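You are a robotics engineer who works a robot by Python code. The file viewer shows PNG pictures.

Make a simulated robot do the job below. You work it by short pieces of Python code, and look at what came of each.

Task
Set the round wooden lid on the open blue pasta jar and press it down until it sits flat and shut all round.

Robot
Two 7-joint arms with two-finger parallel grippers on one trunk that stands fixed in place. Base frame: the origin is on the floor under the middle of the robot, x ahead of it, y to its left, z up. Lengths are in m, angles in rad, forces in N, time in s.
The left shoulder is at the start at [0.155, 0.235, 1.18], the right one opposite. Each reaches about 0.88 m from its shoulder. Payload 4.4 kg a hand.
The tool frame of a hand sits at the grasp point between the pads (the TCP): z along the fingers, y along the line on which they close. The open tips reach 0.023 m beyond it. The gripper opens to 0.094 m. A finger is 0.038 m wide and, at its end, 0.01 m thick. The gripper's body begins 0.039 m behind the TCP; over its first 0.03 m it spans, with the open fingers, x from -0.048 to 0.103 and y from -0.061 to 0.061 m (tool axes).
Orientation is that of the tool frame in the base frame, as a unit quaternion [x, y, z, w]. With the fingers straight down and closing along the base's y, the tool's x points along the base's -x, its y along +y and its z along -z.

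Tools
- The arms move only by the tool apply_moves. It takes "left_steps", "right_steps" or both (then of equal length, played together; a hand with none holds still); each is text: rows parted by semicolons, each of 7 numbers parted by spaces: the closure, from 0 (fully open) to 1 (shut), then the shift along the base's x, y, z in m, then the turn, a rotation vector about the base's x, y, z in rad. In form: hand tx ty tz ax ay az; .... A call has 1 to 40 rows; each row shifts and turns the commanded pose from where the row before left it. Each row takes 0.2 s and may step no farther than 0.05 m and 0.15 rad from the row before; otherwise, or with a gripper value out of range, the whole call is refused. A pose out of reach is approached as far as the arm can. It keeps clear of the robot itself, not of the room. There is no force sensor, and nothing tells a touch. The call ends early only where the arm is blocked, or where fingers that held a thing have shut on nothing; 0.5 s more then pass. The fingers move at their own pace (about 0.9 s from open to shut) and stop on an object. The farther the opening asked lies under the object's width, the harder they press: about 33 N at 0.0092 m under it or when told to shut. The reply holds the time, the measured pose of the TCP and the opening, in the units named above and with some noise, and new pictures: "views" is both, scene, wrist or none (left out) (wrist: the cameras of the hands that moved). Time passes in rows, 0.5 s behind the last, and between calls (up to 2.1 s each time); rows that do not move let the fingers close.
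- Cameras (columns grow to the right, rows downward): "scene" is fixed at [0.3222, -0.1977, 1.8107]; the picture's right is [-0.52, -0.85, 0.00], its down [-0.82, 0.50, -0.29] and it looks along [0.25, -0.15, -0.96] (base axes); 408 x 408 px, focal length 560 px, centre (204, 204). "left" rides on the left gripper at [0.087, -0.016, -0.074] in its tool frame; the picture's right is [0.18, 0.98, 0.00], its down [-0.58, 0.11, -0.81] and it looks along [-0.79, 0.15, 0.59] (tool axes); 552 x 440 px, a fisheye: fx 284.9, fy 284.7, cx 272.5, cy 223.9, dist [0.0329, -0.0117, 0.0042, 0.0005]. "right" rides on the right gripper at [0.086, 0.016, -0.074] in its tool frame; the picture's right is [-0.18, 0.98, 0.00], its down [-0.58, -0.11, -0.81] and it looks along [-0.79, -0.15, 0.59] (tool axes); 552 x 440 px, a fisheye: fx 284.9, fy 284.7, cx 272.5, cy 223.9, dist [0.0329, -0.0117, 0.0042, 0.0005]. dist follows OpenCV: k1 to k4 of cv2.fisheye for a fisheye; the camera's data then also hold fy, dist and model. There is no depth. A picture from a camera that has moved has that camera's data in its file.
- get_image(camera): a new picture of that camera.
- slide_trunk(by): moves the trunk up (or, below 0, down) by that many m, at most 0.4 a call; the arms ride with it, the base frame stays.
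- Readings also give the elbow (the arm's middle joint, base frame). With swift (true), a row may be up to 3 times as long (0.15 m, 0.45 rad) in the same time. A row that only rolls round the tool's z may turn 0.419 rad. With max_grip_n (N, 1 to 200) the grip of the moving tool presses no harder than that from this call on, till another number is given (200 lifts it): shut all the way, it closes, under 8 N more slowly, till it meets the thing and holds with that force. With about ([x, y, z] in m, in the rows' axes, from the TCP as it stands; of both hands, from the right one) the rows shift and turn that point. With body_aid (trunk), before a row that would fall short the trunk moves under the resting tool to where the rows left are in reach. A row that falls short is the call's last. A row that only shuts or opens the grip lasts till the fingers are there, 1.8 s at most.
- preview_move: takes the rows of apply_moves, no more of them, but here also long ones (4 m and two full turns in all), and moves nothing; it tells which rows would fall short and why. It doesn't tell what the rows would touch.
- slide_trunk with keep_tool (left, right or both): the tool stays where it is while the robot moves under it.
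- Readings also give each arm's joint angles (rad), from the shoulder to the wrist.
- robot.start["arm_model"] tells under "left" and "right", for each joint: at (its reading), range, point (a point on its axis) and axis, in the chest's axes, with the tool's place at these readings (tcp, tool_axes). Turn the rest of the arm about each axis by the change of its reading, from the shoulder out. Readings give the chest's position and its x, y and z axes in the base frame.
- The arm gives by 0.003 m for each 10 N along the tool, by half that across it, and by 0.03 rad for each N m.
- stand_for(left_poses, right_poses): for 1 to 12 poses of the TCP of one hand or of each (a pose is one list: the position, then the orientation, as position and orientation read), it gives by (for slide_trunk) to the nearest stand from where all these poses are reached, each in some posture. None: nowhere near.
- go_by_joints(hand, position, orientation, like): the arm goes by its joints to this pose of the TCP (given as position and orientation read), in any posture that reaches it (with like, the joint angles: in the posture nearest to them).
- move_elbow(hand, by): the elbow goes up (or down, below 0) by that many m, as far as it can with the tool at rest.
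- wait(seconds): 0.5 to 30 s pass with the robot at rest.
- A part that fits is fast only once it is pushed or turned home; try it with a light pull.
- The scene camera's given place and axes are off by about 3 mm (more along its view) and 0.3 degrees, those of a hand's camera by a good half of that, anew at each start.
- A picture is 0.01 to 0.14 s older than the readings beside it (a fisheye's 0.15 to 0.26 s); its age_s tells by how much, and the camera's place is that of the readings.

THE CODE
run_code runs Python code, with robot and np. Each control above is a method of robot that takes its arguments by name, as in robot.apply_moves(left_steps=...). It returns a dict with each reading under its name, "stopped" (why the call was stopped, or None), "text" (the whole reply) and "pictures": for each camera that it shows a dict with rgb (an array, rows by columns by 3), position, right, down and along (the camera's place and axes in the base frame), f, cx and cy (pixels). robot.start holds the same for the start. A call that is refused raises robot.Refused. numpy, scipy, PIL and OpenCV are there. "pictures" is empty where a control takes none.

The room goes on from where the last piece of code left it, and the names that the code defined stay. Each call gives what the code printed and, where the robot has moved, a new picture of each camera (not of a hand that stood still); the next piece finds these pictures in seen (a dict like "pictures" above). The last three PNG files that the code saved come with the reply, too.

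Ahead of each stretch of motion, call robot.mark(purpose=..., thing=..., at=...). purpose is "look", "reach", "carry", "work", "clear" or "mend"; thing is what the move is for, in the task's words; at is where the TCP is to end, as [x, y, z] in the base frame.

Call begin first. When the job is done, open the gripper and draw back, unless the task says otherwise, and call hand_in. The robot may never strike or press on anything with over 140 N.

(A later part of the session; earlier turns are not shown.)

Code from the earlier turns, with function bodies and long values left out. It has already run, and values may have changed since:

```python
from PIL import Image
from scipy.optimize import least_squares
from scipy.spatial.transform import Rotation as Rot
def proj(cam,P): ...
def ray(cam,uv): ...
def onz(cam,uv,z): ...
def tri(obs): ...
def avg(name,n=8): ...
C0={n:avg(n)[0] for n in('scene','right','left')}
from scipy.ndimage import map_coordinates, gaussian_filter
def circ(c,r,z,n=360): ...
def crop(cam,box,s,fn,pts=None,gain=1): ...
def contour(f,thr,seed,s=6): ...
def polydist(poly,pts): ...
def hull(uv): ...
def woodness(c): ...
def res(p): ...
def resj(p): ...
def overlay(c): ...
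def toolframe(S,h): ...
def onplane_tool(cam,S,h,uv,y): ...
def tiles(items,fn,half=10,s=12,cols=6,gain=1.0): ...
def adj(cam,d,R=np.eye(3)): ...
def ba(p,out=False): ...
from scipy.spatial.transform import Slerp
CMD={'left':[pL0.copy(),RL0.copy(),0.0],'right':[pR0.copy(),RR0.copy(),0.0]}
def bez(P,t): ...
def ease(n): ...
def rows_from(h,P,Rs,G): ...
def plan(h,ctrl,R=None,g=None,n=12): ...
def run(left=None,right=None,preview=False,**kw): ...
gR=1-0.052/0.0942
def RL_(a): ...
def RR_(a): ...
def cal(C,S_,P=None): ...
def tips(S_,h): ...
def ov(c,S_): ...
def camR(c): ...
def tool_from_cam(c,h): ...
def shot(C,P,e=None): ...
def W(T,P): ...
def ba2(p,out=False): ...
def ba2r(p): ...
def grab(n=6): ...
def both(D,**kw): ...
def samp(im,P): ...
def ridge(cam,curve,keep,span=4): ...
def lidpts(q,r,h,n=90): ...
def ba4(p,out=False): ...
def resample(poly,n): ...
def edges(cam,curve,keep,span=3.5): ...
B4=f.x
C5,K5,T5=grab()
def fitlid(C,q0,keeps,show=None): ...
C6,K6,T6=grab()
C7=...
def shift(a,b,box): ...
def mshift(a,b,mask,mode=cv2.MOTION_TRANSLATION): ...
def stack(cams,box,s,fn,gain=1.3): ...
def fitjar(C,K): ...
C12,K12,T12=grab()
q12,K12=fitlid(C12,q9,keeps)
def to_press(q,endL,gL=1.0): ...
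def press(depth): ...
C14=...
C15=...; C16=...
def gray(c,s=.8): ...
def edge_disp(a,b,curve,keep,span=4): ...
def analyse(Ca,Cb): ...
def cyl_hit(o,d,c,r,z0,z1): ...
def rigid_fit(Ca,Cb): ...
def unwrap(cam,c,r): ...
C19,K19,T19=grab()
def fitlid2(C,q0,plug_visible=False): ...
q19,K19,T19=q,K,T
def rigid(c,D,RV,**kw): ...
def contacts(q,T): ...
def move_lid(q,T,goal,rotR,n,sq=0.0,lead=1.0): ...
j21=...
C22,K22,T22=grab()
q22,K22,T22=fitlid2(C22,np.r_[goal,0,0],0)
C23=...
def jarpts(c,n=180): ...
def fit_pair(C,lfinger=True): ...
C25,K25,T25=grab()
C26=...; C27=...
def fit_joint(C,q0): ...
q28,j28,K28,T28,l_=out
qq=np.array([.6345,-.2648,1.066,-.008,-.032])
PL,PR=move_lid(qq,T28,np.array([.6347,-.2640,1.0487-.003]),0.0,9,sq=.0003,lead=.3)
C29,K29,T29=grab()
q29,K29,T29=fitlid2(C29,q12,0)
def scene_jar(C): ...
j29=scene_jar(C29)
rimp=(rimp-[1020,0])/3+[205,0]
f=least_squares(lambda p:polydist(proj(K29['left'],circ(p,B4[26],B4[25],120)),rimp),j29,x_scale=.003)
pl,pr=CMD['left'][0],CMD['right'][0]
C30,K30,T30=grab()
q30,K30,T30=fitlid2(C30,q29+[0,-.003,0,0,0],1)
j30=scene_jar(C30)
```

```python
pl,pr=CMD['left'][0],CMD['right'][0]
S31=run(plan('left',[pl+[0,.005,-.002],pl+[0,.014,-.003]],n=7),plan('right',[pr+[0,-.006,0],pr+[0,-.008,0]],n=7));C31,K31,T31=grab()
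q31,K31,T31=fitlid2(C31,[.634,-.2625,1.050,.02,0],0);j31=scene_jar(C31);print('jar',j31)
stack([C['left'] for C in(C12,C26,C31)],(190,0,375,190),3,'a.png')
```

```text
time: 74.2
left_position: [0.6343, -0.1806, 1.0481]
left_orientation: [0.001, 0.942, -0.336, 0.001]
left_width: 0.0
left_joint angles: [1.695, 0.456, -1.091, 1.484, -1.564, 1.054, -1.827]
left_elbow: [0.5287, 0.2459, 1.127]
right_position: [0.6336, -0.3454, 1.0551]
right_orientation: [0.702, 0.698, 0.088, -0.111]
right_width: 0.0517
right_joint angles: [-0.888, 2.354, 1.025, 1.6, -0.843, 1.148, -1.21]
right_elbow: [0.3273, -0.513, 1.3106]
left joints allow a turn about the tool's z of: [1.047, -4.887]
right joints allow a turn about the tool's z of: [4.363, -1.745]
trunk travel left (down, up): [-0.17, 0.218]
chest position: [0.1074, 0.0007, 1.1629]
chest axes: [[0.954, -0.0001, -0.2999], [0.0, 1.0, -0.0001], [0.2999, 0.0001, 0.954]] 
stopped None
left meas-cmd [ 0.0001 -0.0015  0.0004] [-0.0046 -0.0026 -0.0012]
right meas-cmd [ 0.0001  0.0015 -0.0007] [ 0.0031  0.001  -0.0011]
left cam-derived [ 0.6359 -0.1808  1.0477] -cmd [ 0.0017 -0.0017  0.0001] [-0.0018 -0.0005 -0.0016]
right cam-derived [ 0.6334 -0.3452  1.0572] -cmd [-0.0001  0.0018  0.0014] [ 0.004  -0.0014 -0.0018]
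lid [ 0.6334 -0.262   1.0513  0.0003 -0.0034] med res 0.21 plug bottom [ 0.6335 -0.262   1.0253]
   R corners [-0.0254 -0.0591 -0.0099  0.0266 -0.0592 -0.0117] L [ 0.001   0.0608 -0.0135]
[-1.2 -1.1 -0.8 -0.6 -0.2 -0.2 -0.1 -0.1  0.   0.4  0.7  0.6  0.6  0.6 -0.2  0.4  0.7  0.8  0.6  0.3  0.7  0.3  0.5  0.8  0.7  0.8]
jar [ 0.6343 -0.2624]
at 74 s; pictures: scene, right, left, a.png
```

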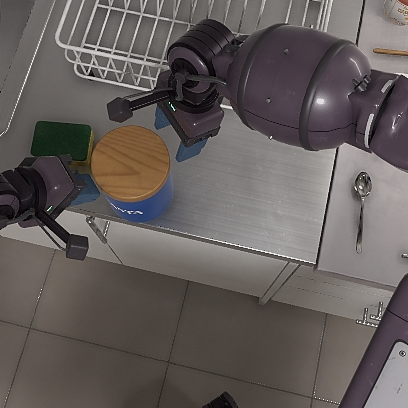

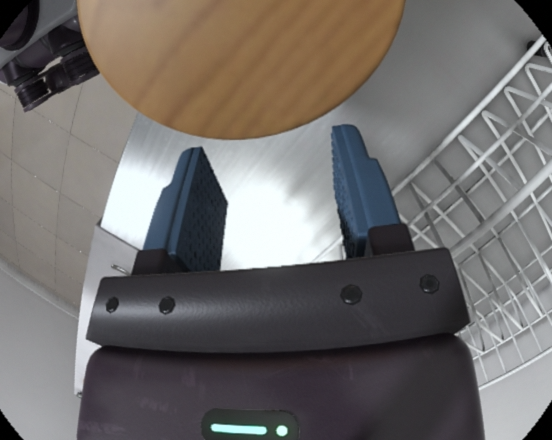

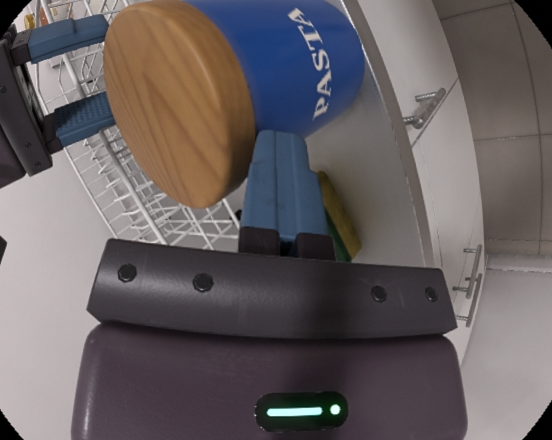

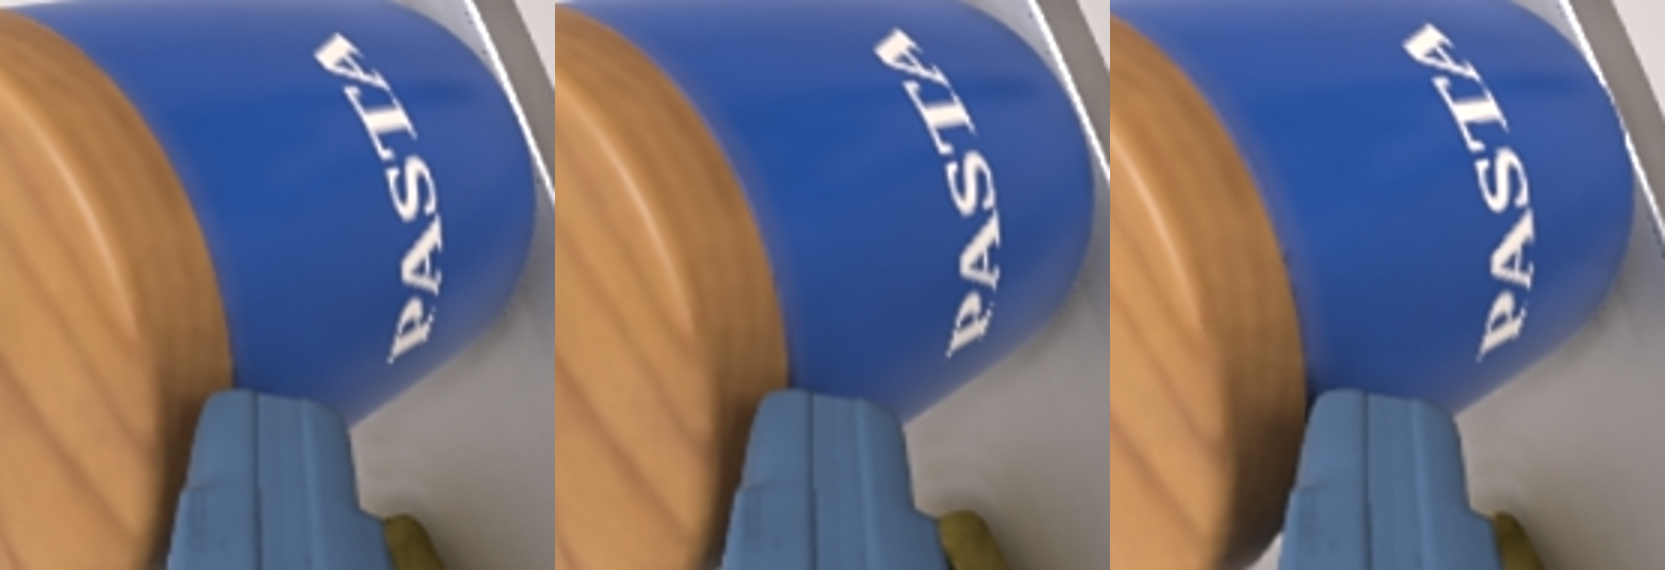

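```python
q5b,_,_=fitlid2(C5,q12,0)
print('5->6');rigid_fit(C5,C6)
ims=[]
for nm,C,q0 in(('5',C5,q12),('6',C6,q12),('12',C12,q12),('15',C15,q12),('16',C16,q12),('19',C19,q19),('22',C22,q22),('26',C26,q22),('31',C31,q31)):
    import io,contextlib
    with contextlib.redirect_stdout(io.StringIO()):
        q,K,T=fitlid2(C,q0,0);j=scene_jar(C)
    az=np.radians(np.linspace(118,150,60));z=np.linspace(1.04,.95,901);AZ,Z=np.meshgrid(az,z)
    uv=proj(K['left'],np.c_[j[0]+.0541*np.cos(AZ.ravel()),j[1]+.0541*np.sin(AZ.ravel()),Z.ravel()]).reshape(901,60,2)
    im=np.array(C['left']['rgb'],float);pr_=samp(im[...,0],uv).mean(1);pb_=samp(im[...,2],uv).mean(1)
    ze=z[np.argmax(np.gradient(gaussian_filter(pb_-pr_,3))[:250])]
    az=np.radians(np.linspace(95,168,200));AZ,Z=np.meshgrid(az,z[450:])
    w=samp(im[...,0],proj(K['left'],np.c_[j[0]+.0541*np.cos(AZ.ravel()),j[1]+.0541*np.sin(AZ.ravel()),Z.ravel()]).reshape(451,200,2));w=np.clip(w-95,0,None);zl=(w*Z).sum()/w.sum()
    print(nm,'lid',q,'rel',q[:2]-j,'edge-label mm',round((ze-zl)*1000,2),'label az',np.degrees((w*AZ).sum()/w.sum()).round(2))
```

```text
lid [ 0.635  -0.2628  1.0506 -0.0232 -0.0037] med res 0.18 plug bottom [ 0.6351 -0.2634  1.0246]
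   R corners [-0.0264 -0.0499 -0.0096  0.0256 -0.0504 -0.0097] L [-0.0006  0.0573 -0.0083]
5->6
lid [ 0.6346 -0.2634  1.0505 -0.0275 -0.0056] rel jar [0.     0.0002 0.0182] rms 0.6284871420355798
lid [-0.33 -0.02 -1.09 22.4   3.14  2.13] +- [0.05 0.03 0.11 0.63 0.77 6.05]
jar [-0.09 -0.02  0.03 -0.09 -0.19  0.2 ] +- [0.1  0.11 0.17 0.79 0.68 0.64]
Lcam [-0.6   0.82 -0.25 -4.53 -1.62  0.47] +- [0.05 0.06 0.13 0.21 0.21 0.17]
median res 0.7369718215807828
5 lid [ 0.635  -0.2628  1.0506 -0.0232 -0.0037] rel [0.0001 0.0006] edge-label mm 59.97 label az 131.35
6 lid [ 0.6347 -0.2632  1.0488 -0.0034 -0.0009] rel [-0.0001  0.0003] edge-label mm 58.76 label az 131.76
12 lid [ 0.6346 -0.2636  1.0487  0.0007 -0.0004] rel [0.     0.0001] edge-label mm 58.7 label az 132.2
15 lid [ 0.6348 -0.2638  1.0486  0.0043 -0.0006] rel [ 0.0003 -0.    ] edge-label mm 58.88 label az 131.84
16 lid [ 0.6348 -0.2637  1.0518  0.0023 -0.004 ] rel [0.0002 0.    ] edge-label mm 58.64 label az 131.63
19 lid [ 0.6337 -0.2622  1.055  -0.0535 -0.1011] rel [-0.001   0.0018] edge-label mm 58.84 label az 130.64
22 lid [ 0.635  -0.2639  1.0498  0.0029 -0.0046] rel [0.0004 0.0001] edge-label mm 60.14 label az 132.45
26 lid [ 0.6355 -0.2638  1.0506 -0.0049 -0.0018] rel [0.0007 0.    ] edge-label mm 59.8 label az 131.19
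31 lid [ 0.6334 -0.262   1.0513  0.0003 -0.0034] rel [-0.0009  0.0003] edge-label mm 60.9 label az 132.08
at 74 s; pictures: none, as the robot has not moved
```

```python
n=16;t=ease(n);pr,Rr,_=CMD['right'];pl=CMD['left'][0]
top=np.array([q31[0]-.0005,q31[1],1.084]);endL=np.array([.62,-.088,1.045])
PRp=bez([pr,pr+[0,-.012,.025],pr+[0,-.015,.065],top+[0,-.035,.03],top+[0,0,.026],top],t)
RRs=Slerp([0,1],Rot.from_matrix([Rr,RR_(0)]))(np.clip((t-.15)/.8,0,1)).as_matrix()
PLp=bez([pl,pl+[0,.035,0],(pl+endL)/2+[0,.02,0],endL,endL,endL],t)
clr=[]
for p,R in zip(PRp,RRs):
    c=p+np.array([(a,b,.0235) for a in(.018,-.018) for b in(.026,-.026)])@R.T-q31[:3]
    clr.append(np.maximum(np.hypot(c[:,0],c[:,1])-.0567,c[:,2]).min())
print(np.array(clr))
PL=rows_from('left',PLp,[CMD['left'][1]]*n,[1.0]*n);PR=rows_from('right',PRp,RRs,[gR]*6+[1.0]*(n-6))
def edge_label(C):
    with contextlib.redirect_stdout(io.StringIO()):q,j,K=fit_pair(C,0)
    az=np.radians(np.linspace(110,150,60));z=np.linspace(1.04,.95,901);AZ,Z=np.meshgrid(az,z)
    U=lambda AZ,Z:proj(K['left'],np.c_[j[0]+.0541*np.cos(AZ.ravel()),j[1]+.0541*np.sin(AZ.ravel()),Z.ravel()]).reshape(*Z.shape,2)
    im=np.array(C['left']['rgb'],float);uv=U(AZ,Z);ze=z[np.argmax(np.gradient(gaussian_filter(-samp(im[...,0],uv).mean(1),3))[:250])]
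    AZ,Z=np.meshgrid(np.radians(np.linspace(105,150,200)),z[450:]);w=np.clip(samp(im[...,0],U(AZ,Z))-95,0,None)
    return round((ze-(w*Z).sum()/w.sum())*1000,2),unwrap(K['left'],j,.0541)
pv=run(PL,PR,preview=True)
if 'every row' in pv['text'] and min(clr)>.004:
    robot.mark(purpose='reach',thing='middle of the wooden lid on the jar',at=[float(v) for v in top])
    S32=run(PL,PR);C32,K32,T32=grab()
    if S32['stopped'] is None and np.linalg.norm(np.array(S32['right_position'])-top)<.005:
        S33=press(.017);C33,K33,T33=grab()
        EL=[edge_label(C) for C in(C14,C25,C32,C33)];print([e[0] for e in EL])
        Image.fromarray(np.hstack([e[1] for e in EL])).save('a.png')
```

```text
[0.0101 0.0117 0.0136 0.0146 0.0163 0.0248 0.0315 0.0297 0.0318 0.0311 0.0283 0.0241 0.0191 0.0144 0.0106 0.0092]
every row is in reach
time: 77.8
left_position: [0.6204, -0.0859, 1.0456]
left_orientation: [0.001, 0.942, -0.336, 0.001]
left_width: 0.0
left_joint angles: [1.613, 0.693, -1.066, 1.73, -1.525, 1.056, -1.829]
left_elbow: [0.5126, 0.345, 1.1238]
right_position: [0.6342, -0.2616, 1.0826]
right_orientation: [0.707, 0.708, 0.0, 0.0]
right_width: 0.0001
right_joint angles: [-0.716, 2.543, 0.981, 1.698, -1.03, 1.21, -0.867]
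right_elbow: [0.3647, -0.452, 1.3537]
left joints allow a turn about the tool's z of: [1.047, -4.887]
right joints allow a turn about the tool's z of: [3.84, -2.094]
trunk travel left (down, up): [-0.17, 0.218]
chest position: [0.1091, 0.0011, 1.1619]
chest axes: [[0.9527, 0.0, -0.304], [0.0, 1.0, 0.0], [0.304, 0.0, 0.9527]] 
stopped None
left meas-cmd [0.0004 0.0021 0.0006] [-0.0046 -0.0026 -0.0012]
right meas-cmd [ 0.0013  0.0004 -0.0014] [-0.      0.      0.0014]
left cam-derived [ 0.6228 -0.0867  1.0447] -cmd [ 0.0028  0.0013 -0.0003] [-0.0012 -0.0002 -0.0008]
right cam-derived [ 0.6334 -0.2619  1.0835] -cmd [ 0.0006  0.0001 -0.0005] [ 0.0001 -0.0026  0.0017]
time: 80.7
left_position: [0.6188, -0.0861, 1.0443]
left_orientation: [0.001, 0.942, -0.336, 0.001]
left_width: 0.0
left_joint angles: [1.609, 0.693, -1.068, 1.728, -1.525, 1.054, -1.831]
left_elbow: [0.5132, 0.3435, 1.123]
right_position: [0.6337, -0.2615, 1.0719]
right_orientation: [0.706, 0.708, 0.003, 0.003]
right_width: 0.0001
right_joint angles: [-0.733, 2.553, 0.969, 1.7, -1.038, 1.176, -0.867]
right_elbow: [0.3688, -0.4535, 1.3518]
right joints allow a turn about the tool's z of: [3.84, -2.094]
trunk travel left (down, up): [-0.17, 0.218]
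chest position: [0.1062, 0.0002, 1.1631]
chest axes: [[0.9535, -0.0002, -0.3014], [0.0, 1.0, -0.0005], [0.3014, 0.0005, 0.9535]] 
stopped None
left meas-cmd [-0.0012  0.0019 -0.0007] [-0.0046 -0.0026 -0.0012]
right meas-cmd [-0.0002  0.0015  0.0164] [-0.     -0.0085  0.0028]
left cam-derived [ 0.6206 -0.0857  1.0433] -cmd [ 0.0006  0.0023 -0.0017] [-0.002   0.0001 -0.0005]
right cam-derived [ 0.6332 -0.2631  1.0742] -cmd [-0.0006 -0.      0.0187] [ 0.0006 -0.0113  0.0001]
[np.float64(59.07), np.float64(59.76), np.float64(60.56), np.float64(59.28)]
at 81 s; pictures: scene, right, left, a.png
```

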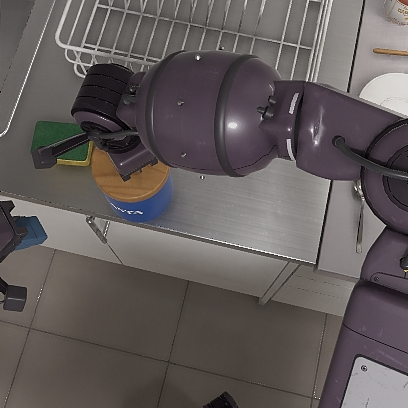

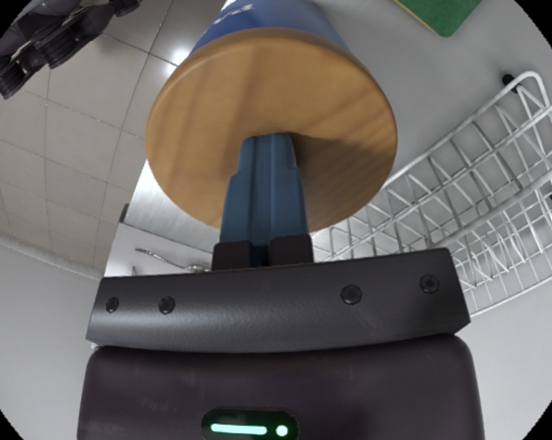

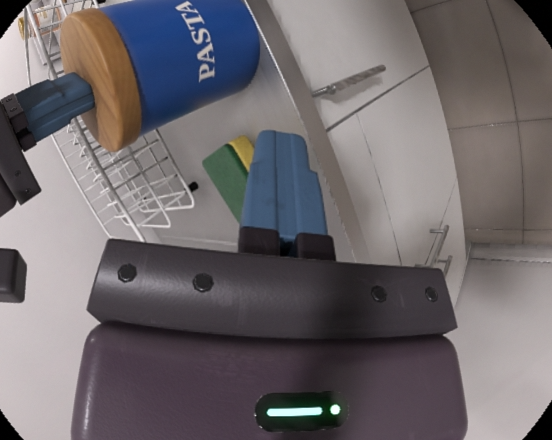

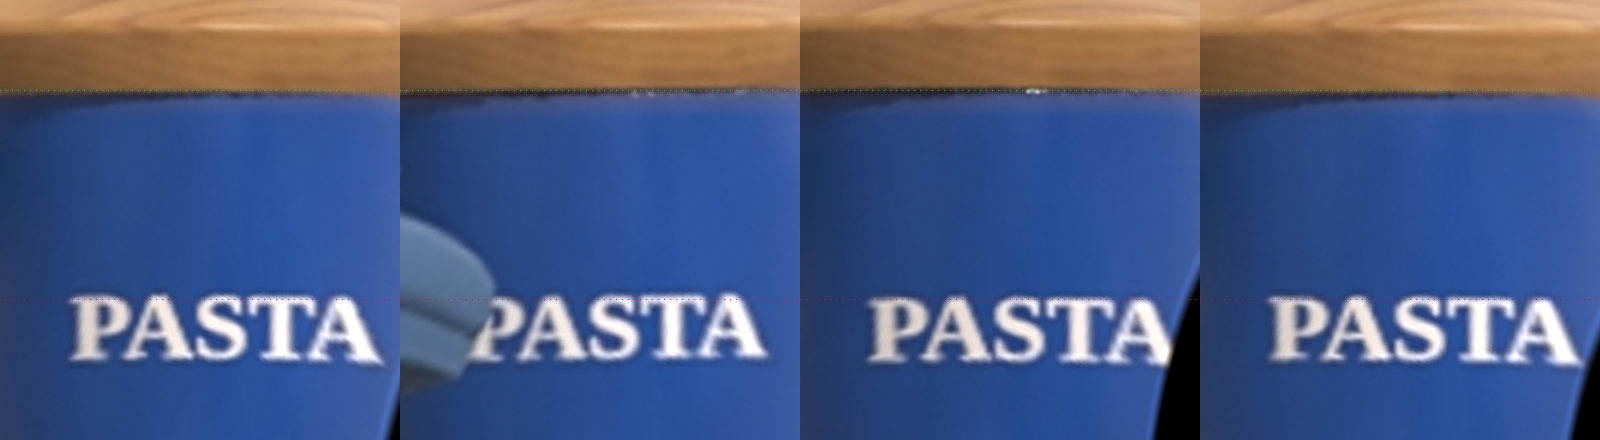

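```python
pr,pl=CMD['right'][0],CMD['left'][0];endR=np.array([.60,-.39,1.16]);endL=np.array([.585,-.05,1.045]);n=12;t=ease(n)
PR=rows_from('right',bez([pr,pr+[0,0,.05],pr+[0,0,.10],endR],t),[CMD['right'][1]]*n,[1.0]*4+[0.0]*(n-4));PL=plan('left',[endL],g=0.0,n=n)
pv=run(PL,PR,preview=True)
if 'every row' in pv['text']:
    robot.mark(purpose='clear',thing='closed blue pasta jar',at=[float(v) for v in endR])
    S34=run(PL,PR);C34,K34,T34=grab()
    EL=[edge_label(C) for C in(C7,C23,C32,C34)];print([e[0] for e in EL]);print('jar',scene_jar(C34))
    P,_=lidpts(q31,*B4[21:23])
    for nm,a,b in(('32->33',C32,C33),('33->34',C33,C34)):
        cu,n_,d=edge_disp(a['scene'],b['scene'],resample(hull(proj(K34['scene'],P)),40),lambda P:P[:,1]>168,2);print(nm,'lid',np.linalg.lstsq(n_,d,rcond=None)[0],'label',shift(a['scene'],b['scene'],(116,204,150,218)))
    print('sponge',shift(C0['scene'],C34['scene'],(25,115,80,170)),'rack',shift(C0['scene'],C34['scene'],(52,5,100,80)),'spoon',shift(C0['scene'],C34['scene'],(345,190,378,255)))
    Image.fromarray(np.hstack([e[1] for e in EL])).save('a.png');crop(K34['left'],(30,0,270,190),5,'b.png',gain=1.15)
```

```text
every row is in reach
time: 84.3
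left_position: [0.5848, -0.0506, 1.0424]
left_orientation: [0.001, 0.942, -0.335, 0.002]
left_width: 0.0939
left_joint angles: [1.564, 0.805, -1.052, 1.909, -1.552, 1.042, -1.758]
left_elbow: [0.499, 0.3848, 1.1196]
right_position: [0.5992, -0.3884, 1.1571]
right_orientation: [0.706, 0.708, 0.001, -0.002]
right_width: 0.0936
right_joint angles: [-0.578, 2.248, 0.97, 1.682, -1.075, 1.464, -1.073]
right_elbow: [0.2812, -0.5296, 1.3445]
left joints allow a turn about the tool's z of: [1.222, -4.712]
right joints allow a turn about the tool's z of: [4.189, -1.92]
trunk travel left (down, up): [-0.17, 0.218]
chest position: [0.1092, 0.0002, 1.1622]
chest axes: [[0.9529, 0.0, -0.3034], [0.0, 1.0, 0.0], [0.3034, 0.0, 0.9529]] 
stopped None
left meas-cmd [-0.0002 -0.0006 -0.0026] [-0.0027 -0.0044 -0.0006]
right meas-cmd [-0.0008  0.0016 -0.0029] [0.0042 0.0014 0.0028]
left cam-derived [ 0.5876 -0.0513  1.0424] -cmd [ 0.0026 -0.0013 -0.0026] [-0.0004 -0.0031  0.0001]
right cam-derived [ 0.6012 -0.3893  1.1594] -cmd [ 0.0012  0.0007 -0.0006] [ 0.0001 -0.0026  0.    ]
[np.float64(57.99), np.float64(59.45), np.float64(60.56), np.float64(58.15)]
[-0.2 -0.2 -0.2  0.   0.2  0.4  0.2  0.1  0.2  0.6  0.7  0.6  0.6  0.5 -0.2  0.4  0.8  0.8  0.7  0.3  0.3  0.6  0.8  0.8  0.7  0.8]
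jar [ 0.6338 -0.2626]
32->33 lid [-0.0269  0.2082] label [-0.0071  0.0038]
33->34 lid [-0.0648  0.1089] label [-0.0162 -0.0069]
sponge [-0.2231 -0.2047] rack [-0.006  -0.0092] spoon [-0.0477 -0.7241]
at 84 s; pictures: scene, right, left, a.png, b.png
```

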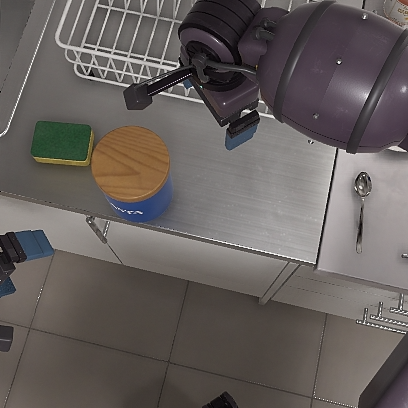

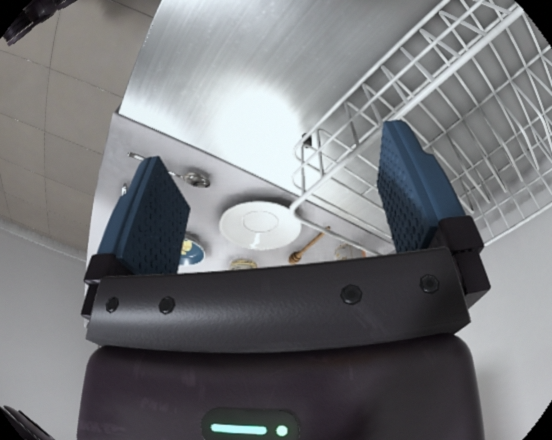

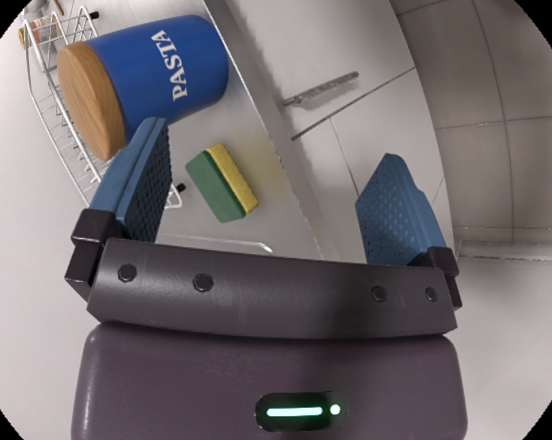

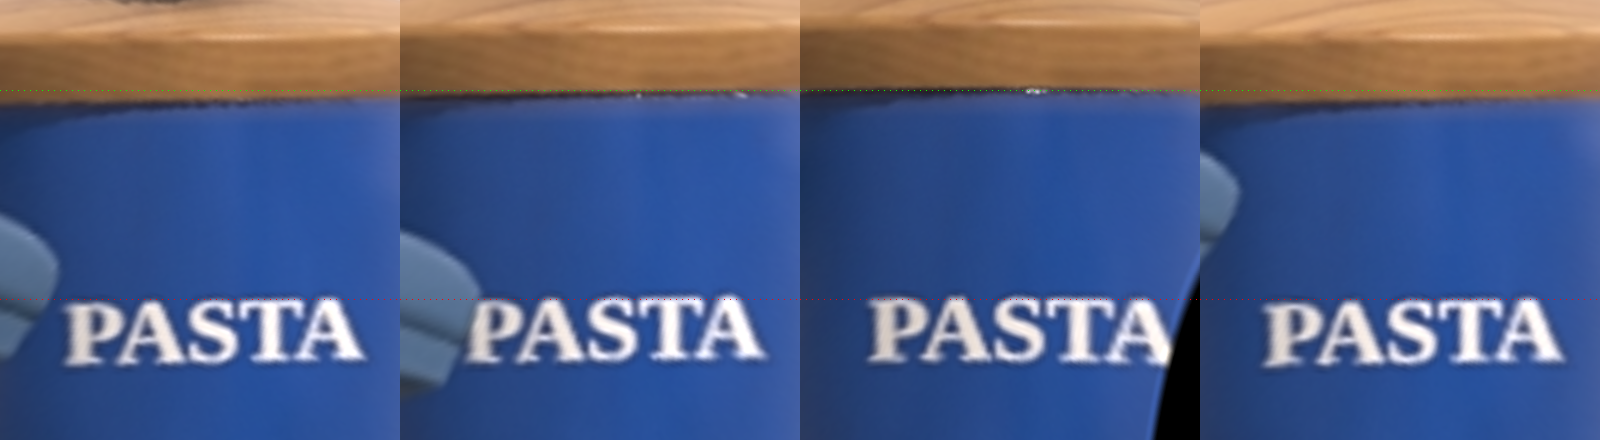

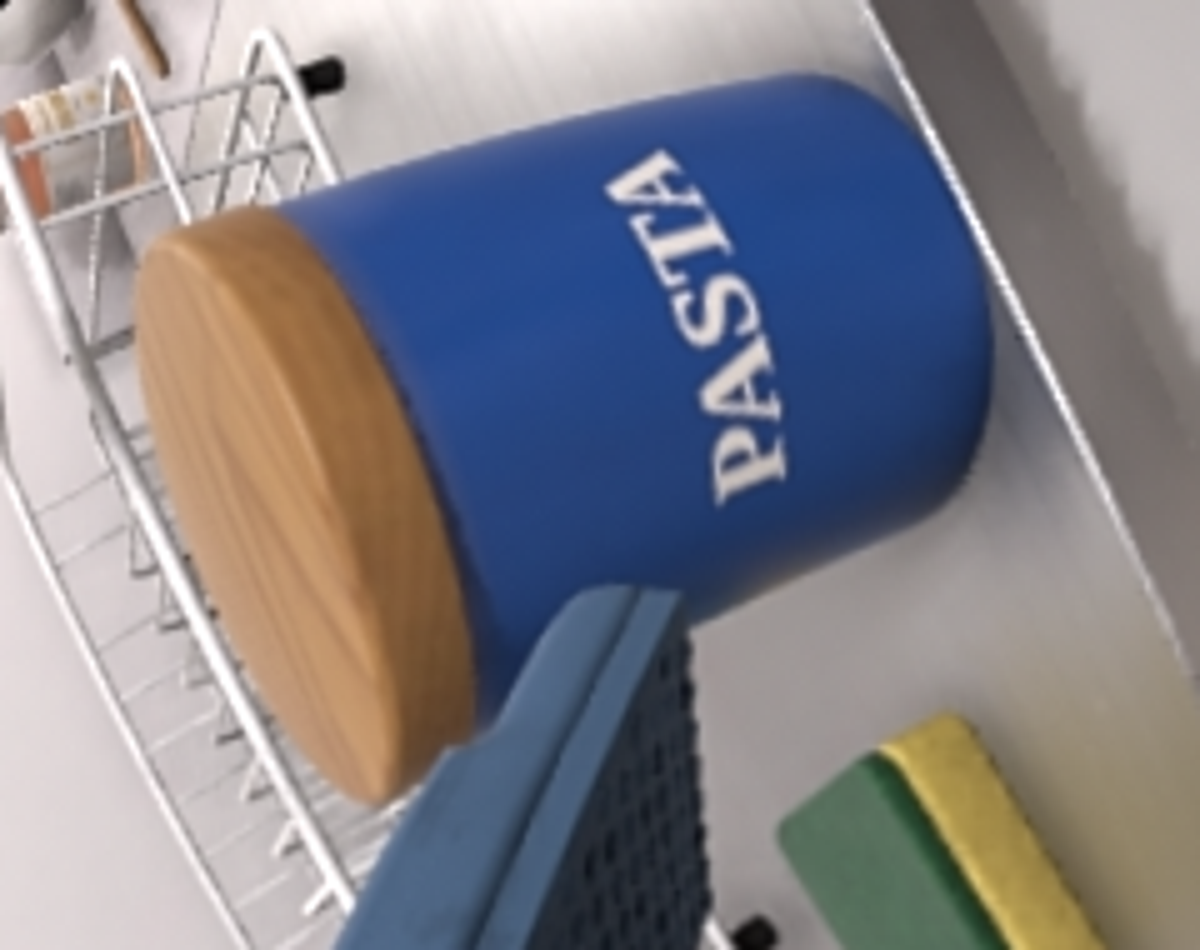

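Request:
hand_in()

```text
Handed in.
```

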